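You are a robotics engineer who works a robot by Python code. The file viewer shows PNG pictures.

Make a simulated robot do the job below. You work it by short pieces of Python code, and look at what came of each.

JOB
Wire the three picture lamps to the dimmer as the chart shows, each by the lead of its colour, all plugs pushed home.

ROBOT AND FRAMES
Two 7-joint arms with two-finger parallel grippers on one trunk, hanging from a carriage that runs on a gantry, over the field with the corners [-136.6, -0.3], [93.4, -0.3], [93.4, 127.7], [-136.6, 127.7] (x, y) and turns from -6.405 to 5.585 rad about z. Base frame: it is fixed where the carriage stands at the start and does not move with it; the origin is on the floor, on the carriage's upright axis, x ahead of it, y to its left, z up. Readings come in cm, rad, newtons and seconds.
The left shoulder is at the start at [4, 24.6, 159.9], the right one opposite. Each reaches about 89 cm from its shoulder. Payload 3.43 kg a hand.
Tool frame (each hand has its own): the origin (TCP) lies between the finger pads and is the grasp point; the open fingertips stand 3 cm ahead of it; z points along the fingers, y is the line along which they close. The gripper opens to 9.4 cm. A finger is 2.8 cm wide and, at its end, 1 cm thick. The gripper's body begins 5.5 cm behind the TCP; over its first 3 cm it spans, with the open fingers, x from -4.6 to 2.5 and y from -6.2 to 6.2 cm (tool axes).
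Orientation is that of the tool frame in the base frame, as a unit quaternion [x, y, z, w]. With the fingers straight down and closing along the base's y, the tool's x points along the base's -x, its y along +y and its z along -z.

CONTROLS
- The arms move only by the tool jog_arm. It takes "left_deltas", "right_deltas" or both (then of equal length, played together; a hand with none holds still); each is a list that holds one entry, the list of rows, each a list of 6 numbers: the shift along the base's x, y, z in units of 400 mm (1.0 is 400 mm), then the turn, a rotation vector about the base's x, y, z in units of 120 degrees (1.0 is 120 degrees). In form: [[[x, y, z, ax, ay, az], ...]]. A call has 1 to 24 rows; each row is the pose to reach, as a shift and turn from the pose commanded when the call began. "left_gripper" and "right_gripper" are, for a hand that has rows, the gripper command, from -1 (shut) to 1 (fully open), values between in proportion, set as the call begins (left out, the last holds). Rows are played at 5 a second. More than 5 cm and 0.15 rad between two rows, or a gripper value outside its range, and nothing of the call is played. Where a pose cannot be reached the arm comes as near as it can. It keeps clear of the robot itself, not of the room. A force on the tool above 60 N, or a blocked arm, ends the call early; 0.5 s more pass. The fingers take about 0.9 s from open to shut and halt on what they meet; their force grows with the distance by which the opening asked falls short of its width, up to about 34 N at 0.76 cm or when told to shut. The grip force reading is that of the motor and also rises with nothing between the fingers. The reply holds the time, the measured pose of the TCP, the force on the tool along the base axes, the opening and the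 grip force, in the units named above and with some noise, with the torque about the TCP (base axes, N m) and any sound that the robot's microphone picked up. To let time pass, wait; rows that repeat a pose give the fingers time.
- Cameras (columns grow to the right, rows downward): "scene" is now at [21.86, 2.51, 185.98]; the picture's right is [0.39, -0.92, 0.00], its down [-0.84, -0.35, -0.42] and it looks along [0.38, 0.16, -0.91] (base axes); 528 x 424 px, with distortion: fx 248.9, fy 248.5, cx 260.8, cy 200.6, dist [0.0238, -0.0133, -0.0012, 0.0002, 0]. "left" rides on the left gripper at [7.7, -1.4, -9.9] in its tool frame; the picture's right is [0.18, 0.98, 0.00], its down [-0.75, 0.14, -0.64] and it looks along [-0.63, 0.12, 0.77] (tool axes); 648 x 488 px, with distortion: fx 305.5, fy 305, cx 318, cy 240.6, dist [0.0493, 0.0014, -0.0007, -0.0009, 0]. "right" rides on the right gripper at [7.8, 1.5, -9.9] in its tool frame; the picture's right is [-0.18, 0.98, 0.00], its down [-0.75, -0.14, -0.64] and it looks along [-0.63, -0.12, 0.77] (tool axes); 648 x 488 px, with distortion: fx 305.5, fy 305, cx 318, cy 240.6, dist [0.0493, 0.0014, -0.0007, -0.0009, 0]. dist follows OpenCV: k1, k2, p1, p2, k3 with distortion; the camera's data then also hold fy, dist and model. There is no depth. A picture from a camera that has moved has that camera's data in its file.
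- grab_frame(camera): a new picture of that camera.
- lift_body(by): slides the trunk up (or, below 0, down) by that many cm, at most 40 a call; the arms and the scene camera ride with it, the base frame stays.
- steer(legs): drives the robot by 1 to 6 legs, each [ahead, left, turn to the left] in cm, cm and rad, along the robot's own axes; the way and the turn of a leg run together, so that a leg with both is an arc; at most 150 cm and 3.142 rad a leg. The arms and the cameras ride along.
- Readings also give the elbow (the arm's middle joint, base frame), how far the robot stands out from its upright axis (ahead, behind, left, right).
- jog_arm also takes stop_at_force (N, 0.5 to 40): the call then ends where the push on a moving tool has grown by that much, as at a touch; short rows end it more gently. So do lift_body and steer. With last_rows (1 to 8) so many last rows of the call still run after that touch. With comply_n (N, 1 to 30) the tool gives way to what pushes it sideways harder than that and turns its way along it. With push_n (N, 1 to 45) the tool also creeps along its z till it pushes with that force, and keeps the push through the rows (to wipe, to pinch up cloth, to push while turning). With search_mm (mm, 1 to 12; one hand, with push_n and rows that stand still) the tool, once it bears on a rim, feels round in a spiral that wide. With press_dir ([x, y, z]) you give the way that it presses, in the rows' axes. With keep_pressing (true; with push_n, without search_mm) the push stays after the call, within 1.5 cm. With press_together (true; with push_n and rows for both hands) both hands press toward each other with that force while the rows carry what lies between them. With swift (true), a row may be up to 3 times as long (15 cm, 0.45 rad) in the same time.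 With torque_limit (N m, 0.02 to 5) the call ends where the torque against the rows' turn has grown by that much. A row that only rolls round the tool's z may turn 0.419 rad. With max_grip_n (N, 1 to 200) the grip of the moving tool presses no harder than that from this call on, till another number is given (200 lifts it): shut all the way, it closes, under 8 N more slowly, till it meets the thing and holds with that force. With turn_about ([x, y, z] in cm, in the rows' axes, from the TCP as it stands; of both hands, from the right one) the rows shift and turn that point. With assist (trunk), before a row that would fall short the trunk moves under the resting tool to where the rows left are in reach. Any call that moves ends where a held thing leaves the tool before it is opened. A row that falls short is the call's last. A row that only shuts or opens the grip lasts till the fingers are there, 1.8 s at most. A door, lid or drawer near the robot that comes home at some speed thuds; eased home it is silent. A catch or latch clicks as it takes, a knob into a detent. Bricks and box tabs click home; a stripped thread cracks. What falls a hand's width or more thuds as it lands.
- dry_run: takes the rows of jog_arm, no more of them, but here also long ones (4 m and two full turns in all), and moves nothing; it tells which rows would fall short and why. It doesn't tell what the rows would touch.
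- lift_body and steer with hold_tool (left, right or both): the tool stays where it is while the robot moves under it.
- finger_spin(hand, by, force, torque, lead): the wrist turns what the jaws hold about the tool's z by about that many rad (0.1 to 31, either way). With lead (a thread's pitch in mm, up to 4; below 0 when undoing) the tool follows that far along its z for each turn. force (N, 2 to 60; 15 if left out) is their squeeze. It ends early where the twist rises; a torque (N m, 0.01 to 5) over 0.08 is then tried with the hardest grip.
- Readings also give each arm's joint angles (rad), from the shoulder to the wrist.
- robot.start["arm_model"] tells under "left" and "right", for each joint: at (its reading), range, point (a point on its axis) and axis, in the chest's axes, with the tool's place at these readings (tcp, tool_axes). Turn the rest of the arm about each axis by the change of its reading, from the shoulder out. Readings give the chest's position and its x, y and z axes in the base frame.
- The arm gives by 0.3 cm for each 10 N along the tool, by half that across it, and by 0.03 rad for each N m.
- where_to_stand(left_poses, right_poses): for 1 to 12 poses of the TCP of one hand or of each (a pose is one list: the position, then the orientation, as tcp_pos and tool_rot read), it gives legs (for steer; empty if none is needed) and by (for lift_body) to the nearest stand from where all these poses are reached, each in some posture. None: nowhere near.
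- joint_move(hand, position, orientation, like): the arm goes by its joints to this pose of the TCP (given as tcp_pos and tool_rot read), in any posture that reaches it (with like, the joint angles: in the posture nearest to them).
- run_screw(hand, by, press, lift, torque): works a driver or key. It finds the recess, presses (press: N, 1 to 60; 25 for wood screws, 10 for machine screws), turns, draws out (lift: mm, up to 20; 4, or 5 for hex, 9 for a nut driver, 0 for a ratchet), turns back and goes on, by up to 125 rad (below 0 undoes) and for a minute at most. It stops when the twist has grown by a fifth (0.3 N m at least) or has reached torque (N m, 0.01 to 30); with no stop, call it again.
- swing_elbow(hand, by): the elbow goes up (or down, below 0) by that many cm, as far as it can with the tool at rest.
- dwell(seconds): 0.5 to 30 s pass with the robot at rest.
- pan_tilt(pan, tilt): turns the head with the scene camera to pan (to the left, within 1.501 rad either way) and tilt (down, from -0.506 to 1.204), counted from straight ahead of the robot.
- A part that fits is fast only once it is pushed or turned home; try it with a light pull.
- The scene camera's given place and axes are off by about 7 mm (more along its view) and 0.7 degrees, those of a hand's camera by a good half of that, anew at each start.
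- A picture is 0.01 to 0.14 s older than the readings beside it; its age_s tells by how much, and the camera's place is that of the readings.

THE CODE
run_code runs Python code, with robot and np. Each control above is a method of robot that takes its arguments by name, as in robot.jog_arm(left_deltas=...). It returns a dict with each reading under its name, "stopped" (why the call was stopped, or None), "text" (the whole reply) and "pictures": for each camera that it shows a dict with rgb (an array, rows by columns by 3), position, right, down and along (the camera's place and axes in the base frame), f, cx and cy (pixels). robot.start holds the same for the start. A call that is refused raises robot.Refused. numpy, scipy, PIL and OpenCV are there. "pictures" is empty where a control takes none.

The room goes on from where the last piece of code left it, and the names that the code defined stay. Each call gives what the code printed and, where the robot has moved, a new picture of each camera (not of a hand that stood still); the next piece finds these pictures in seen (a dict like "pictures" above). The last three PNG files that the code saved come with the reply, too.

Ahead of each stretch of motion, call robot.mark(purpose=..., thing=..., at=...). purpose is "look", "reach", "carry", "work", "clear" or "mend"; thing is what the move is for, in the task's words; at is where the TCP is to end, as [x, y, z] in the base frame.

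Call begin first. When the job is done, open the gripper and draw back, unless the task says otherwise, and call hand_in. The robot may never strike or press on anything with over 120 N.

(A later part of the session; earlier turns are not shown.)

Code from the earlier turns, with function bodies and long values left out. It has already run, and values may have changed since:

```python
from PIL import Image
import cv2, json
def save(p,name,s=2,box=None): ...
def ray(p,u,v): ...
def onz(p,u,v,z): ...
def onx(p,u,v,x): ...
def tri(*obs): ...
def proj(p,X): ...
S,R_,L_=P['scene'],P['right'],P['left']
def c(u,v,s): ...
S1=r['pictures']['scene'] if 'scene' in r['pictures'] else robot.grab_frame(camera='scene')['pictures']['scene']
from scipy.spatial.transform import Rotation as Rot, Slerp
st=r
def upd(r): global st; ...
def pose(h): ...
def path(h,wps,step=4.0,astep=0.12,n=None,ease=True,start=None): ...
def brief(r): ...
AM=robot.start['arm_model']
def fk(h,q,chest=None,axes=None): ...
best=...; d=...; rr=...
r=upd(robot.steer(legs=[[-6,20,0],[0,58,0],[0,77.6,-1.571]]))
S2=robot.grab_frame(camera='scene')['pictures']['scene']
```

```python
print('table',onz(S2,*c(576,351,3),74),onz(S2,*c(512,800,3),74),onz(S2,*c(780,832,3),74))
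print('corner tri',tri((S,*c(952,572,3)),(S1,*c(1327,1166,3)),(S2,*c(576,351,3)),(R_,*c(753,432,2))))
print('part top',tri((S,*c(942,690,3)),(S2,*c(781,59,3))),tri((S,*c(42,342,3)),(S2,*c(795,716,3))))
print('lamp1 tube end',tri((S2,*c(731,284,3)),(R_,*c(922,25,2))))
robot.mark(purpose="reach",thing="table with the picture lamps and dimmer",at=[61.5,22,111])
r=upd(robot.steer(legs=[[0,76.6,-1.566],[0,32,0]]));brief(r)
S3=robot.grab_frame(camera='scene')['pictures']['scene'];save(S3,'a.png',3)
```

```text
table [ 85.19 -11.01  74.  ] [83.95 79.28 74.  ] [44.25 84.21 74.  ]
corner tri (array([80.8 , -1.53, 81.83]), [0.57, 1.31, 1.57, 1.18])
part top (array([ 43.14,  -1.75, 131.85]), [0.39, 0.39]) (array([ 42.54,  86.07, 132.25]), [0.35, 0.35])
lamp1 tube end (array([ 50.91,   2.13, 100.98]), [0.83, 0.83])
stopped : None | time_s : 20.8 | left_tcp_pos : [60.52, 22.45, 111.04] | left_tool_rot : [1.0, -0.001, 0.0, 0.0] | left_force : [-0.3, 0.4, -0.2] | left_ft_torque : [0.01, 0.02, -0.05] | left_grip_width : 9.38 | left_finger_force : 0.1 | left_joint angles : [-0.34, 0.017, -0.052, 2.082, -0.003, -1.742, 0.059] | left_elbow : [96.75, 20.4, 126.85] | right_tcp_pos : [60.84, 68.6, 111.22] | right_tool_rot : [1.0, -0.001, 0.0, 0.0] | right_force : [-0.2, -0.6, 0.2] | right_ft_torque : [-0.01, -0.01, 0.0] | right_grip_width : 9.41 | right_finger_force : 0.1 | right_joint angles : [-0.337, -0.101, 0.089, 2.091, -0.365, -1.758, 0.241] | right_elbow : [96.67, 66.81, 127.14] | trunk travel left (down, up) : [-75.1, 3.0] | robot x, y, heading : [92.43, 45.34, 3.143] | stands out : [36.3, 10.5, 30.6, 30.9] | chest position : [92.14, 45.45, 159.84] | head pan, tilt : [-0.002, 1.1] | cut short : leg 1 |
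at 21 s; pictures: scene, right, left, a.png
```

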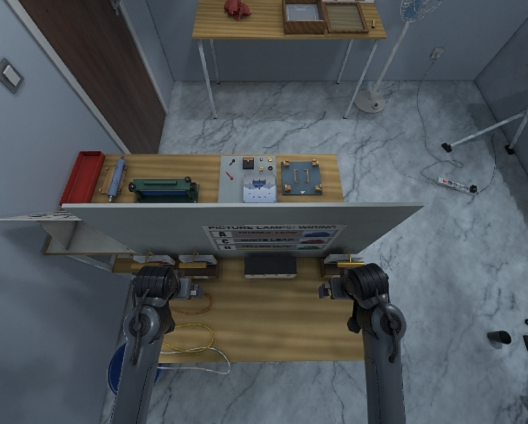

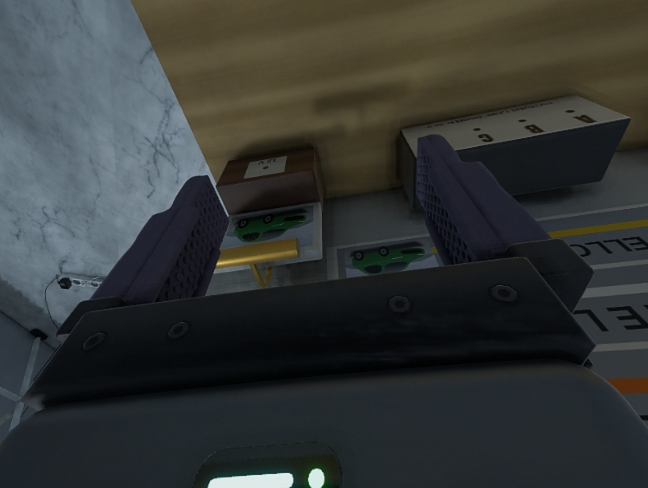

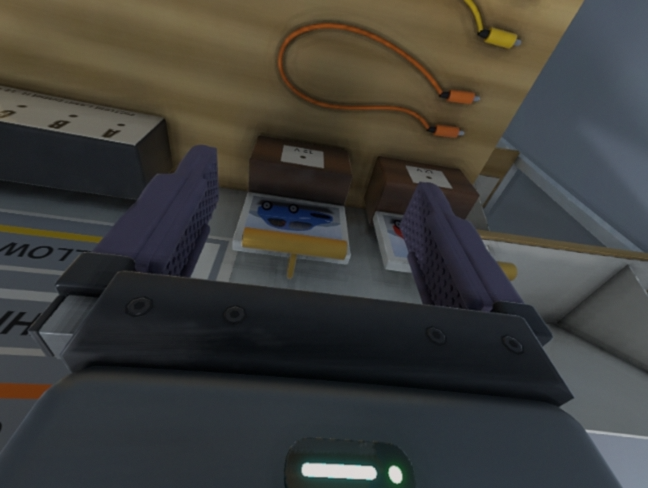

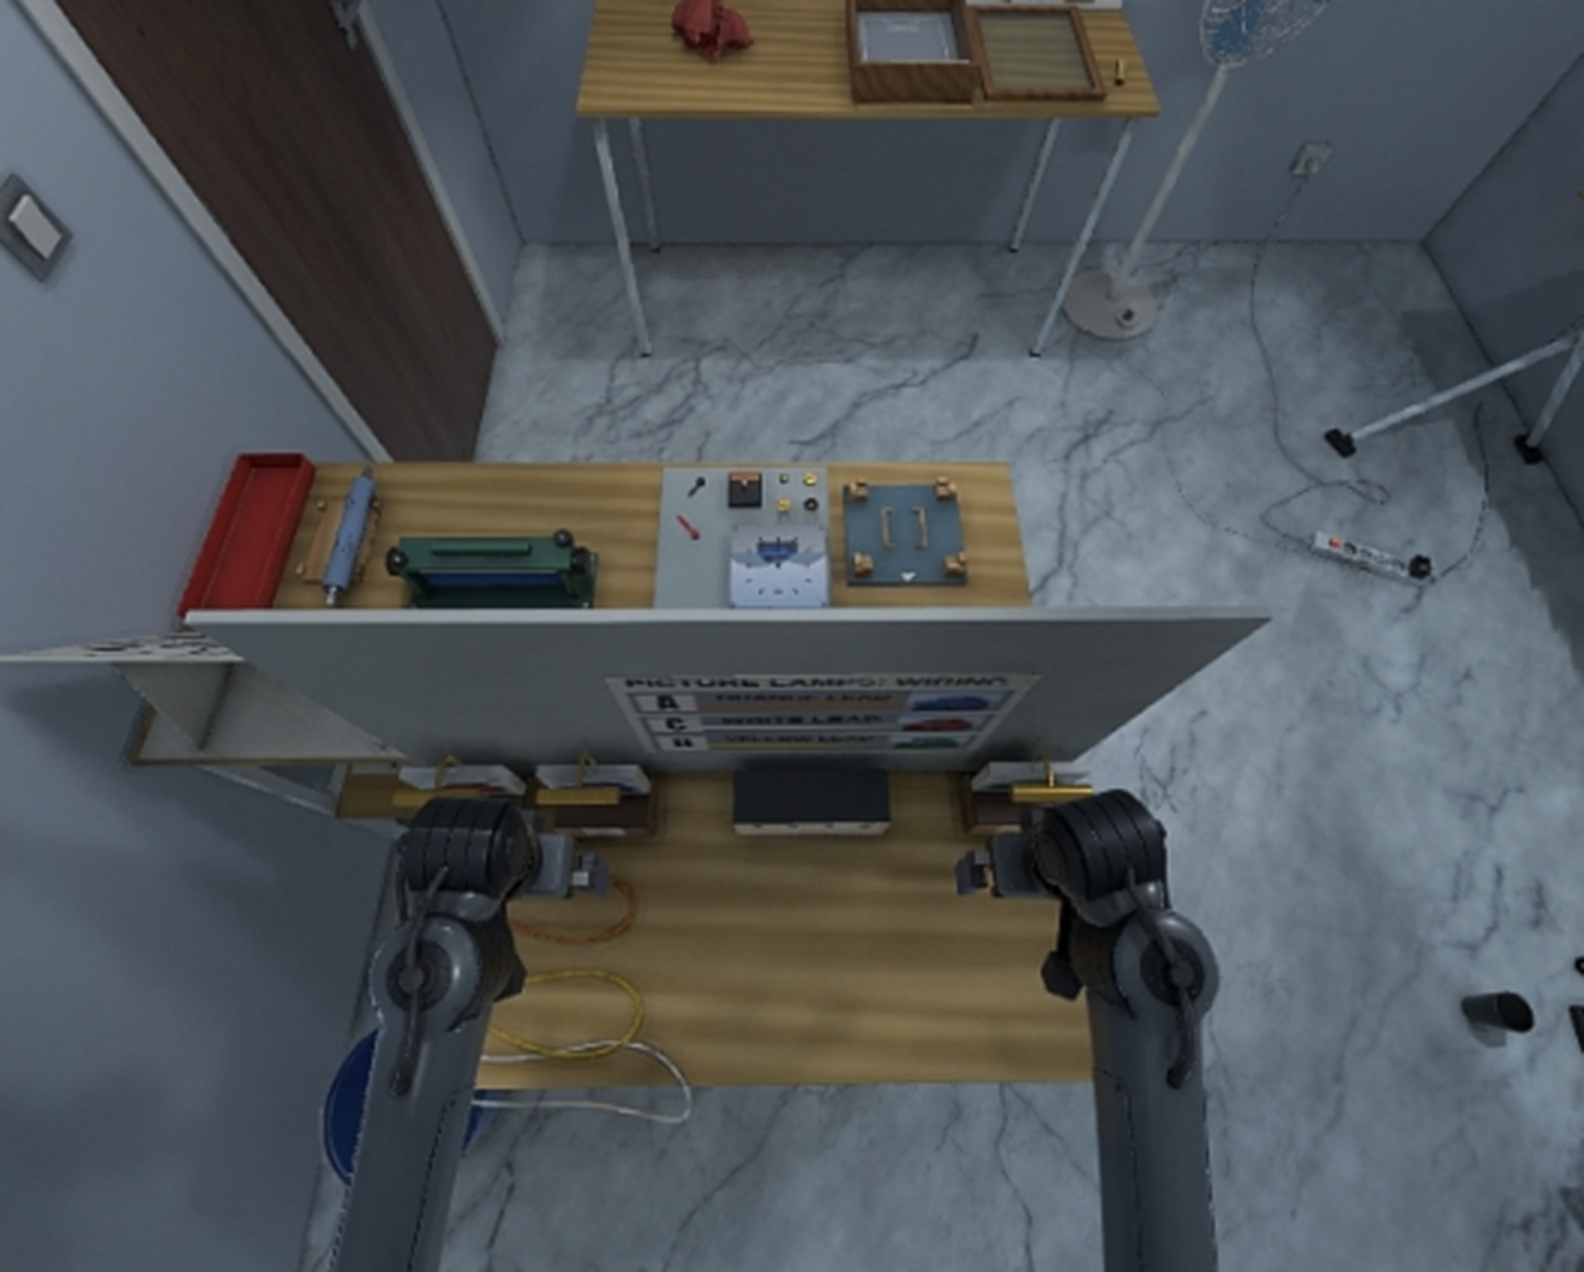

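```python
def grab(cam): return robot.grab_frame(camera=cam)['pictures'][cam]
def grabavg(cam,n=4):
    ps=[grab(cam) for _ in range(n)]
    p=dict(ps[-1]); p['rgb']=np.mean([np.asarray(q['rgb'],float) for q in ps],0)
    for k in ('position','right','down','along'): p[k]=np.mean([q[k] for q in ps],0)
    return p
def save(p,name,s=2,box=None,gain=1.0,rot=0,gam=1.0):
    a=np.clip(255*(np.asarray(p['rgb'],float)*gain/255)**gam,0,255).astype(np.uint8)
    im=Image.fromarray(a)
    if box: im=im.crop(box)
    im=im.resize((int(im.width*s),int(im.height*s)),Image.BICUBIC)
    if rot: im=im.rotate(rot)
    im.save(name)
S3=grabavg('scene');L3=grabavg('left');R3=grabavg('right')
# rectify chart on the partition plane
def rect(p,o,ex,ey,w,h,ppc,name=None,gain=1.0,gam=1.0):
    U,V=np.meshgrid(np.arange(int(w*ppc))/ppc,np.arange(int(h*ppc))/ppc)
    X=np.array(o,float)+U[...,None]*np.array(ex,float)+V[...,None]*np.array(ey,float)
    uv=proj(p,X.reshape(-1,3)).reshape(U.shape+(2,)).astype(np.float32)
    a=cv2.remap(np.asarray(p['rgb'],np.float32),uv[...,0],uv[...,1],cv2.INTER_CUBIC)
    a=np.clip(255*(np.clip(a,0,None)*gain/255)**gam,0,255).astype(np.uint8)
    if name: Image.fromarray(a).save(name)
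    return a
rect(S3,[43.5,20,125],[0,1,0],[0,0,-1],55,42,24,'a.png',gain=1.5)
save(L3,'b.png',2.5,(0,0,648,400),gain=1.4)
save(R3,'c.png',2.5,(0,0,648,400),gain=1.7)
```

```text
at 21 s; pictures: a.png, b.png, c.png
```

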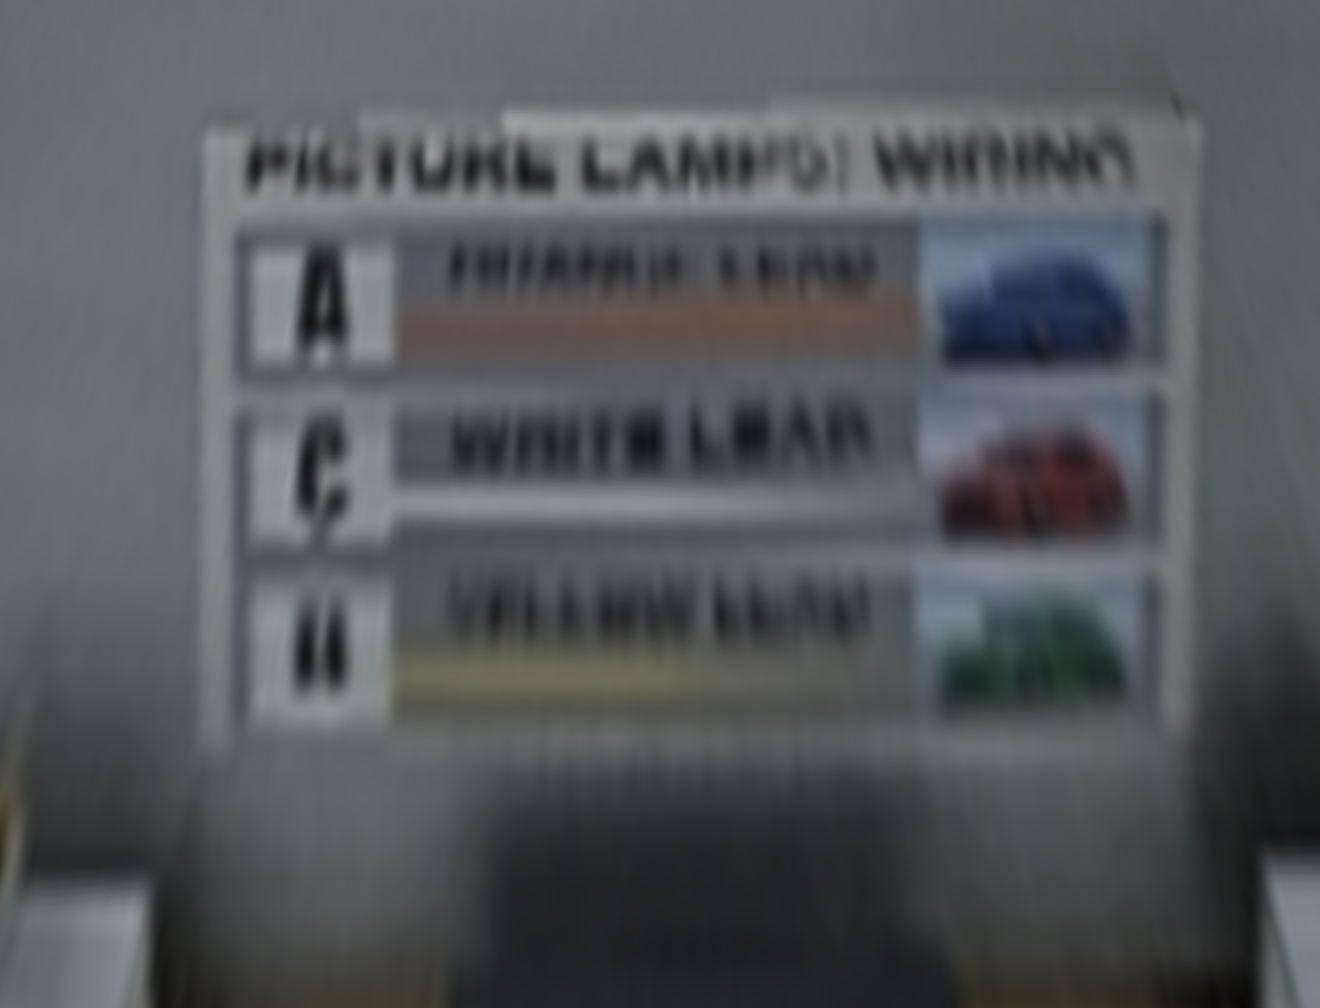

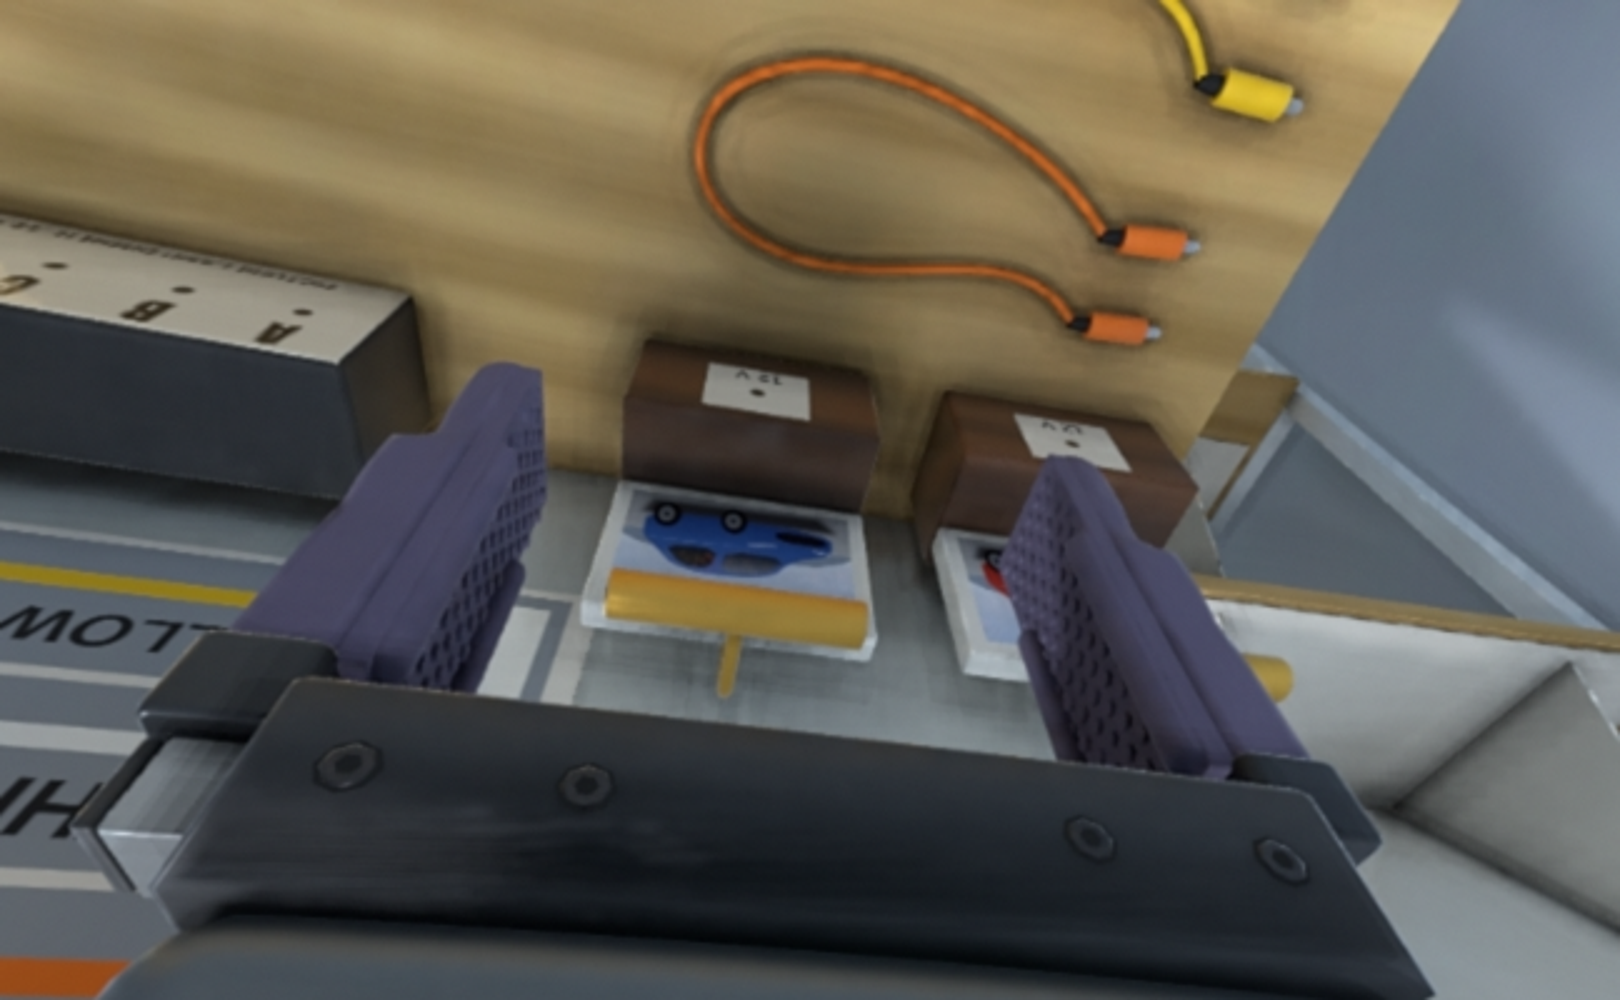

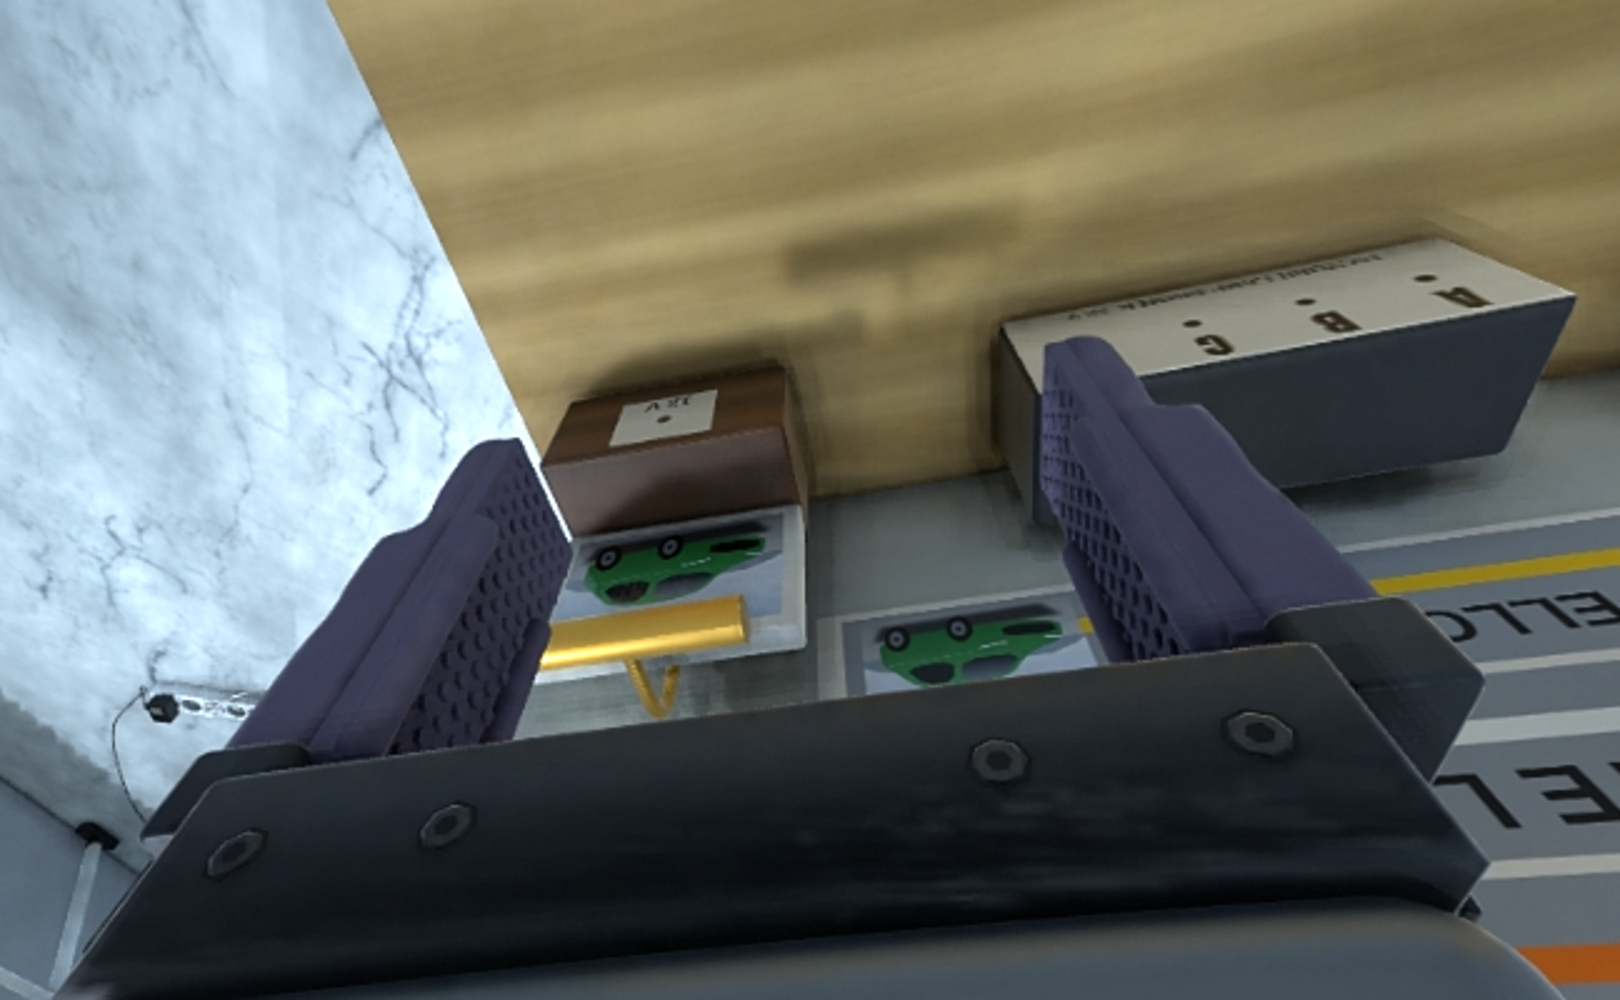

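```python
def l3(u,v): return (L3,*c(u,v,2.5))
def r3(u,v): return (R3,*c(u,v,2.5))
def r0(u,v): return (R_,*c(u,v,2))
def s2(u,v): return (S2,*c(u,v,3))
def s3(u,v): return (S3,*c(u,v,3))
def s0(u,v): return (S,*c(u,v,3))
def s1(u,v): return (S1,*c(u,v,3))
print('A',tri(l3(303,312),r3(1425,278)))
print('B',tri(l3(182,290),r3(1305,302)))
print('C',tri(l3(56,266),r3(1192,324)))
print('dimmer top front left',tri(l3(339,363),r3(1576,294)))
print('dimmer bottom front left',tri(l3(410,295),r3(1436,238)))
print('dimmer top back left',tri(l3(365,497),r3(1502,452)))
print('o1 tip',tri(l3(1160,333),r0(820,120)),'body',tri(l3(1117,328),r0(860,110)),'tail',tri(l3(1070,323),r0(900,100)))
print('o2 tip',tri(l3(1198,247),r0(823,189)),'body',tri(l3(1153,243),r0(860,180)),'tail',tri(l3(1101,237),r0(897,172)))
print('y1 tip',tri(l3(1303,106),r0(803,274)),'body',tri(l3(1255,95),r0(838,270)))
print('y2',tri(s0(890,611),s1(1222,1131),s2(627,375),r0(836,321)))
print('w1',tri(s0(906,597),s1(1253,1136),s2(610,368),r0(812,361)))
print('w2',tri(s0(918,577),s1(1286,1131),s2(588,366),r0(808,404)))
print('red lamp base top corner',tri(l3(1197,487),r0(805,43)))
print('red tube end',tri(l3(1285,678),r0(922,25),s2(731,284)))
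print('blue tube',tri(l3(612,592),s3(618,796)),tri(l3(863,624),s3(538,796)))
print('green tube',tri(r3(742,618),s3(1013,794),s2(721,690)))
for x in (51,51.5,52,52.5,53): print(x,'blue',onx(*l3(757,393),x),'red',onx(*l3(1072,444),x),'green',onx(*r3(663,419),x))
```

```text
A (array([52.5 , 42.76, 86.52]), [0.21, 0.21])
B (array([52.48, 47.36, 86.56]), [0.23, 0.23])
C (array([52.44, 51.91, 86.49]), [0.25, 0.25])
dimmer top front left (array([52.36, 39.8 , 90.24]), [0.21, 0.21])
dimmer bottom front left (array([52.4 , 39.96, 82.31]), [0.18, 0.18])
dimmer top back left (array([45.82, 39.89, 90.37]), [0.07, 0.07])
o1 tip (array([56.66,  3.03, 81.39]), [0.31, 0.31]) body (array([56.58,  5.42, 81.62]), [0.33, 0.33]) tail (array([56.48,  7.84, 81.66]), [0.27, 0.27])
o2 tip (array([60.79,  3.32, 81.46]), [0.27, 0.27]) body (array([60.64,  5.66, 81.77]), [0.3, 0.3]) tail (array([60.55,  8.09, 81.74]), [0.2, 0.2])
y1 tip (array([66.53,  1.98, 81.44]), [0.29, 0.29]) body (array([66.57,  4.41, 81.88]), [0.32, 0.32])
y2 (array([70.61,  5.03, 82.74]), [0.61, 0.78, 1.41, 0.89])
w1 (array([73.81,  3.47, 82.71]), [0.71, 0.95, 1.51, 1.07])
w2 (array([77.86,  2.96, 82.69]), [0.65, 0.92, 1.53, 0.88])
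red lamp base top corner (array([51.68,  0.82, 87.66]), [0.27, 0.27])
red tube end (array([ 51.01,   2.16, 100.66]), [0.28, 0.89, 0.83])
blue tube (array([ 50.57,  26.95, 100.45]), [0.23, 0.23]) (array([50.33, 17.84, 99.92]), [0.32, 0.32])
green tube (array([ 50.86,  71.99, 100.32]), [0.34, 0.65, 0.41])
51 blue [51.   22.81 83.48] red [51.    5.47 83.12] green [51.   77.68 82.47]
51.5 blue [51.5  22.85 84.56] red [51.5   6.   84.21] green [51.5  77.37 83.58]
52 blue [52.   22.88 85.65] red [52.    6.54 85.31] green [52.   77.07 84.68]
52.5 blue [52.5  22.91 86.73] red [52.5   7.08 86.4 ] green [52.5  76.76 85.78]
53 blue [53.   22.95 87.82] red [53.    7.61 87.5 ] green [53.   76.46 86.88]
at 21 s; pictures: none, as the robot has not moved
```

```python
L2=None
def crop(p,box,s,gain=1.0,gam=1.0,grid=10,pts=None):
    a=np.clip(255*(np.clip(np.asarray(p['rgb'],np.float32),0,None)*gain/255)**gam,0,255).astype(np.uint8)
    x0,y0,x1,y1=box
    M=np.array([[1/s,0,x0],[0,1/s,y0]],float)
    im=cv2.warpAffine(a,M,(int((x1-x0)*s),int((y1-y0)*s)),flags=cv2.INTER_CUBIC|cv2.WARP_INVERSE_MAP)
    if grid:
        for u in range((x0//grid+1)*grid,x1,grid):
            cv2.line(im,(int((u-x0)*s),0),(int((u-x0)*s),8),(255,255,0),1);cv2.putText(im,str(u),(int((u-x0)*s)-12,20),0,.4,(255,255,0),1)
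        for v in range((y0//grid+1)*grid,y1,grid):
            cv2.line(im,(0,int((v-y0)*s)),(8,int((v-y0)*s)),(255,255,0),1);cv2.putText(im,str(v),(10,int((v-y0)*s)+4),0,.4,(255,255,0),1)
    if pts is not None:
        for u,v in pts: cv2.drawMarker(im,(int(round((u-x0)*s)),int(round((v-y0)*s))),(0,255,0),cv2.MARKER_CROSS,9,1)
    return im
def put(name,*ims):
    h=max(i.shape[0] for i in ims)
    Image.fromarray(np.hstack([np.pad(i,((0,h-i.shape[0]),(0,4),(0,0))) for i in ims])).save(name)
def toolcam(p,pos,R):
    q=dict(p);Ri=R.inv();q['position']=Ri.apply(np.array(p['position'])-pos)
    for k in('right','down','along'): q[k]=Ri.apply(np.array(p[k]))
    return q
Lt=toolcam(L3,*pose('left'));np.set_printoptions(precision=3,suppress=True)
print({k:Lt[k] for k in('position','right','down','along')})
pts=proj(Lt,[[x,y,z] for x in(-1.4,0,1.4) for y in(-4.69,4.69) for z in(3,0)])
put('a.png',crop(L_,(140,130,240,290),7,gain=2.2,pts=pts),crop(L_,(385,170,485,320),7,gain=2.2,pts=pts))
put('b.png',crop(L3,(140,130,240,290),7,gain=1.8,pts=pts),crop(L3,(385,170,485,320),7,gain=1.8,pts=pts))
print(pts)
```

```text
{'position': array([ 7.697, -1.525, -9.79 ]), 'right': array([0.184, 0.983, 0.   ]), 'down': array([-0.754,  0.142, -0.642]), 'along': array([-0.631,  0.118,  0.767])}
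[[221.048 204.108]
 [203.561 243.506]
 [401.488 231.684]
 [415.342 272.411]
 [220.466 179.097]
 [201.686 216.663]
 [411.543 210.157]
 [428.057 249.874]
 [219.725 150.631]
 [199.392 185.452]
 [422.926 185.896]
 [442.743 224.009]]
at 21 s; pictures: a.png, b.png
```

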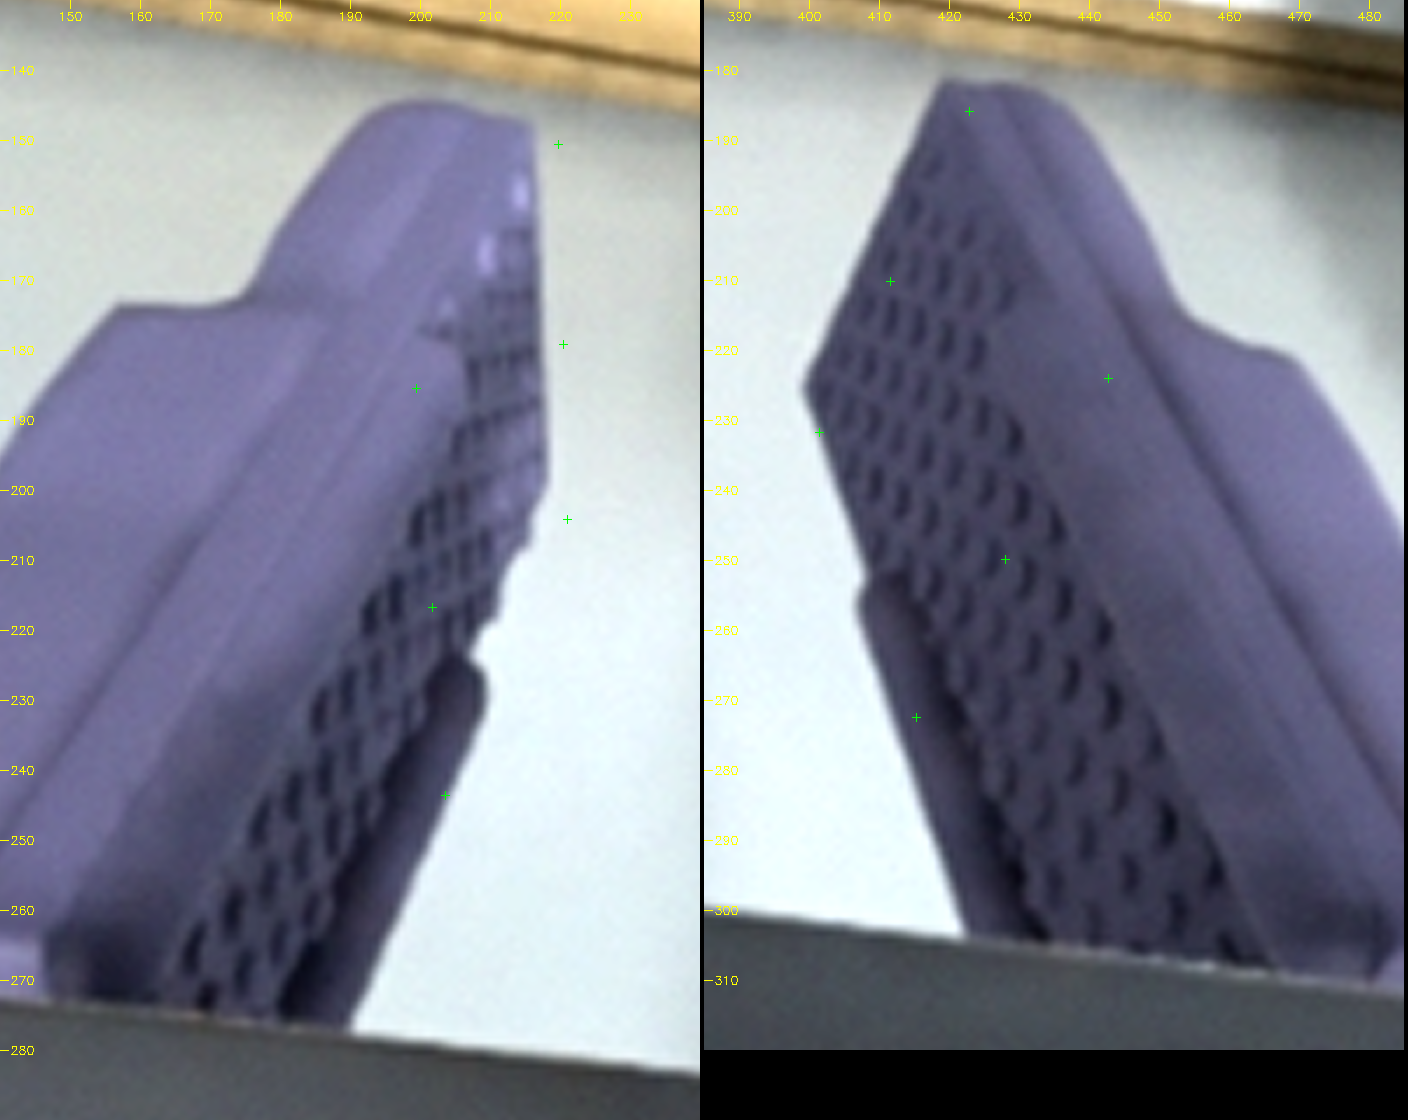

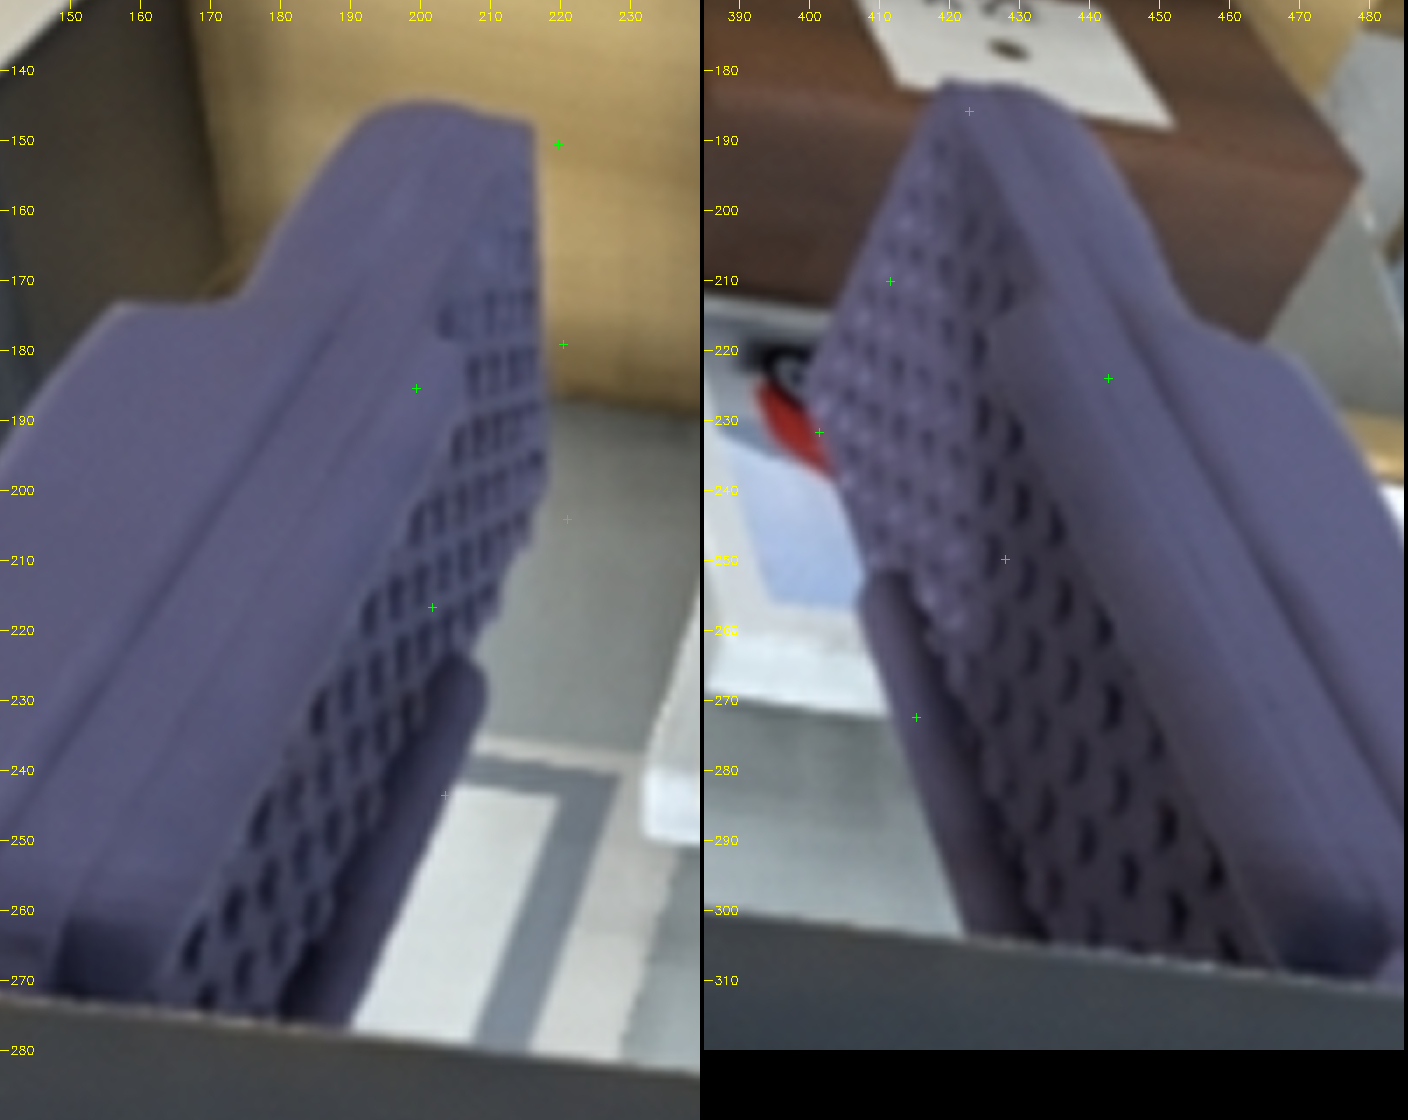

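```python
from scipy.optimize import least_squares
EZ=np.array([0,0,1.])
def ori(d,th=15,roll=0):
    d=np.array(d,float);d/=np.linalg.norm(d);t=np.radians(th)
    z=d*np.sin(t)-EZ*np.cos(t);x=-d*np.cos(t)-EZ*np.sin(t)
    return Rot.from_rotvec(d*np.radians(roll))*Rot.from_matrix(np.stack([x,np.cross(z,x),z],1))
ZG=2.75
def tcp_for(G,R): return np.array(G,float)-R.apply([0,0,ZG])
def ik(h,p,R,chest,q0):
    lo,hi=np.array(AM[h]['range']).T
    def f(q):
        pts,Rm=fk(h,q,chest)
        return np.concatenate([pts[7]-p,20*(Rot.from_matrix(Rm)*R.inv()).as_rotvec(),0.05*(q-q0)])
    s=least_squares(f,np.clip(q0,lo+1e-3,hi-1e-3),bounds=(lo,hi))
    return s.x,np.linalg.norm(s.fun[:6])
Rp=ori([0,-1,0]);Rs=ori([-1,0,0])
T={'y1':([66.5,4.9,81.7],Rp),'o1':([56.6,5.9,81.7],Rp),'w2':([77.9,3.5,81.7],Rp),'red':([54.3,7,86],Rs),'blue':([54.3,23,86],Rs),'C':([54.3,52,86],Rs),'y2':([67,28,81.7],Rp)}
q0=np.array(st['left_joint angles'])
for cz in (160,150,145,140):
    print('chest',cz)
    for k,(G,R) in T.items():
        q,e=ik('left',tcp_for(G,R),R,[92.3,45.4,cz],q0);print('  ',k,q,round(e,2),fk('left',q,[92.3,45.4,cz])[0][3])
    for ry in (65,75):
        q,e=ik('left',tcp_for([54.3,77,86],Rs),Rs,[92.3,ry,cz],q0);print('   green',ry,q,round(e,2))
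print(robot.where_to_stand(left_poses=[list(tcp_for(G,R))+list(R.as_quat()) for G,R in T.values()])['text'])
g=robot.grab_frame(camera='left');print(g.keys());print(g['text'])
```

```text
chest 160
   y1 [-0.154 -0.096  0.379  1.123  0.398 -0.803  0.874] 0.0 [ 90.586  22.859 126.121]
   o1 [ 0.107 -0.008  0.249  0.822  0.425 -0.812  0.997] 0.0 [ 81.626  20.285 126.637]
   w2 [-0.371 -0.192  0.551  1.3    0.242 -0.727  0.82 ] 0.0 [ 97.979  25.612 127.753]
   red [-0.106  0.106  0.313  1.165 -0.304 -0.817 -0.033] 0.0 [ 88.877  16.225 126.291]
   blue [-0.162  0.016 -0.087  1.267  0.033 -0.843  0.063] 0.0 [ 90.677  20.506 126.066]
   C [ 0.167 -0.32  -0.69   0.656  0.423 -0.742  0.401] 0.0 [ 80.681  33.332 129.3  ]
   y2 [-0.168 -0.305 -0.061  1.017  0.781 -0.694  1.02 ] 0.0 [ 90.605  31.116 127.67 ]
   green 65 [ 0.438 -0.401 -1.228  0.294 -0.047 -0.724  1.289] 0.19
   green 75 [ 0.07  -0.228 -0.616  0.857  0.424 -0.783  0.284] 0.0
chest 150
   y1 [-0.317 -0.103  0.264  1.574  0.603 -1.092  0.731] 0.0 [ 95.94   23.448 116.962]
   o1 [-0.075  0.001  0.126  1.341  0.654 -1.154  0.831] 0.0 [ 87.736  20.342 115.986]
   w2 [-0.522 -0.287  0.514  1.736  0.34  -0.976  0.695] 0.0 [102.329  28.889 120.099]
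   red [-0.182 -0.038  0.485  1.582 -0.414 -1.136 -0.076] 0.0 [ 91.696  20.6   116.153]
   blue [-0.283  0.039 -0.096  1.674  0.039 -1.128  0.069] 0.0 [ 94.739  19.739 116.616]
   C [ 0.081 -0.14  -0.904  1.211  0.58  -1.145  0.354] 0.0 [ 83.657  27.95  117.063]
   y2 [-0.316 -0.337 -0.187  1.462  1.136 -0.856  0.648] 0.0 [ 95.236  32.533 118.841]
   green 65 [ 0.151 -0.267 -0.951  1.021  0.575 -1.109  0.431] 0.0
   green 75 [ 0.021 -0.051 -0.837  1.341  0.554 -1.159  0.303] 0.0
chest 145
   y1 [-0.383 -0.015  0.148  1.748  0.747 -1.247  0.706] 0.0 [ 98.075  20.81  112.423]
   o1 [-0.131  0.099  0.003  1.526  0.76  -1.334  0.837] 0.0 [ 89.57   17.398 111.173]
   w2 [-0.583 -0.301  0.471  1.917  0.431 -1.093  0.621] 0.0 [104.011  29.453 116.112]
   red [-0.156 -0.154  0.585  1.75  -0.409 -1.297 -0.198] 0.0 [ 90.956  24.262 111.264]
   blue [-0.311  0.052 -0.101  1.839  0.037 -1.263  0.079] 0.0 [ 95.678  19.318 111.828]
   C [ 0.146 -0.033 -1.03   1.406  0.538 -1.343  0.501] 0.0 [ 81.767  24.573 111.821]
   y2 [-0.075  0.343 -1.015  1.669  1.156 -1.55   1.452] 0.0 [ 89.074  11.869 112.178]
   green 65 [ 0.199 -0.169 -1.076  1.234  0.56  -1.315  0.535] 0.0
   green 75 [ 0.087  0.062 -0.96   1.525  0.507 -1.347  0.462] 0.0
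chest 140
   y1 [-0.456  0.179  0.009  1.917  0.787 -1.435  0.861] 0.0 [100.135  14.697 108.702]
   o1 [-0.176  0.251 -0.106  1.702  0.736 -1.522  0.985] 0.0 [ 90.949  12.69  107.065]
   w2 [-0.654 -0.253  0.385  2.08   0.578 -1.216  0.56 ] 0.0 [106.126  28.111 111.984]
   red [-0.118 -0.248  0.63   1.903 -0.286 -1.449 -0.385] 0.0 [ 89.68   27.296 106.637]
   blue [-0.32   0.061 -0.1    1.984  0.026 -1.399  0.093] 0.0 [ 95.97   19.009 106.91 ]
   C [ 0.213  0.042 -1.082  1.574  0.385 -1.509  0.699] 0.0 [ 79.648  22.105 107.116]
   y2 [-0.063  0.504 -1.007  1.913  0.638 -1.701  1.978] 0.0 [ 88.523   6.711 109.027]
   green 65 [ 0.268 -0.092 -1.141  1.413  0.436 -1.492  0.71 ] 0.0
   green 75 [ 0.149  0.138 -1.003  1.687  0.344 -1.507  0.667] 0.0
legs: []
by: -20.0
dict_keys(['stopped', 'text', 'taken', 'pictures'])
taken
at 21 s; pictures: scene
```

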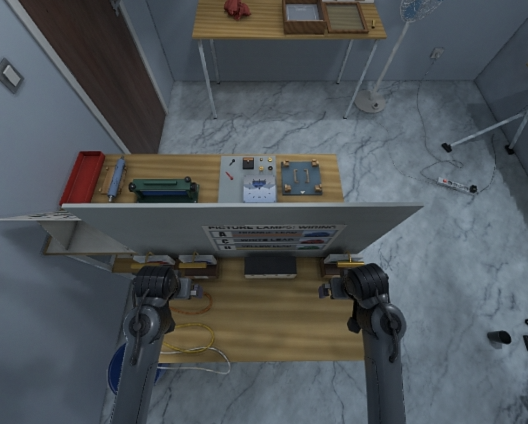

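```python
robot.mark(purpose="reach",thing="yellow lead's plug",at=[60.5,22.5,100])
r=upd(robot.lift_body(by=-11));brief(r)
L4=grabavg('left');R4=grabavg('right');S4=grabavg('scene')
G=np.array([66.55,4.9,81.7])
pre=tcp_for(G,Rp)-Rp.apply([0,0,5.5])
rows=path('left',[([64.5,14,96],Slerp([0,1],Rot.concatenate([pose('left')[1],Rp]))(0.6)),(pre,Rp)],astep=0.13)
print(pre,len(rows),robot.dry_run(left_deltas=[rows])['text'])
save(L4,'a.png',2.5,(0,0,648,400),gain=1.4)
save(R4,'b.png',2.5,(0,0,648,400),gain=1.7)
```

```text
stopped : None | time_s : 22.7 | left_tcp_pos : [60.41, 22.54, 99.99] | left_tool_rot : [1.0, -0.001, 0.0, 0.0] | left_force : [-0.1, -0.1, -0.1] | left_ft_torque : [0.0, -0.02, -0.01] | left_grip_width : 9.38 | left_finger_force : 0.1 | left_joint angles : [-0.34, 0.017, -0.052, 2.082, -0.005, -1.74, 0.059] | left_elbow : [96.7, 20.59, 115.95] | right_tcp_pos : [60.86, 68.59, 100.27] | right_tool_rot : [1.0, -0.001, 0.0, 0.0] | right_force : [-0.5, -0.5, 0.0] | right_ft_torque : [0.0, 0.0, -0.01] | right_grip_width : 9.41 | right_finger_force : 0.0 | right_joint angles : [-0.335, -0.101, 0.089, 2.091, -0.361, -1.759, 0.239] | right_elbow : [96.59, 66.96, 116.08] | trunk travel left (down, up) : [-64.1, 14.0] | robot x, y, heading : [92.43, 45.29, 3.143] | stands out : [36.3, 10.5, 30.6, 30.9] | chest position : [92.31, 45.38, 148.78] | head pan, tilt : [-0.002, 1.098] | 
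[66.55   7.035 89.669] 14 every row is in reach
at 23 s; pictures: scene, right, left, a.png, b.png
```

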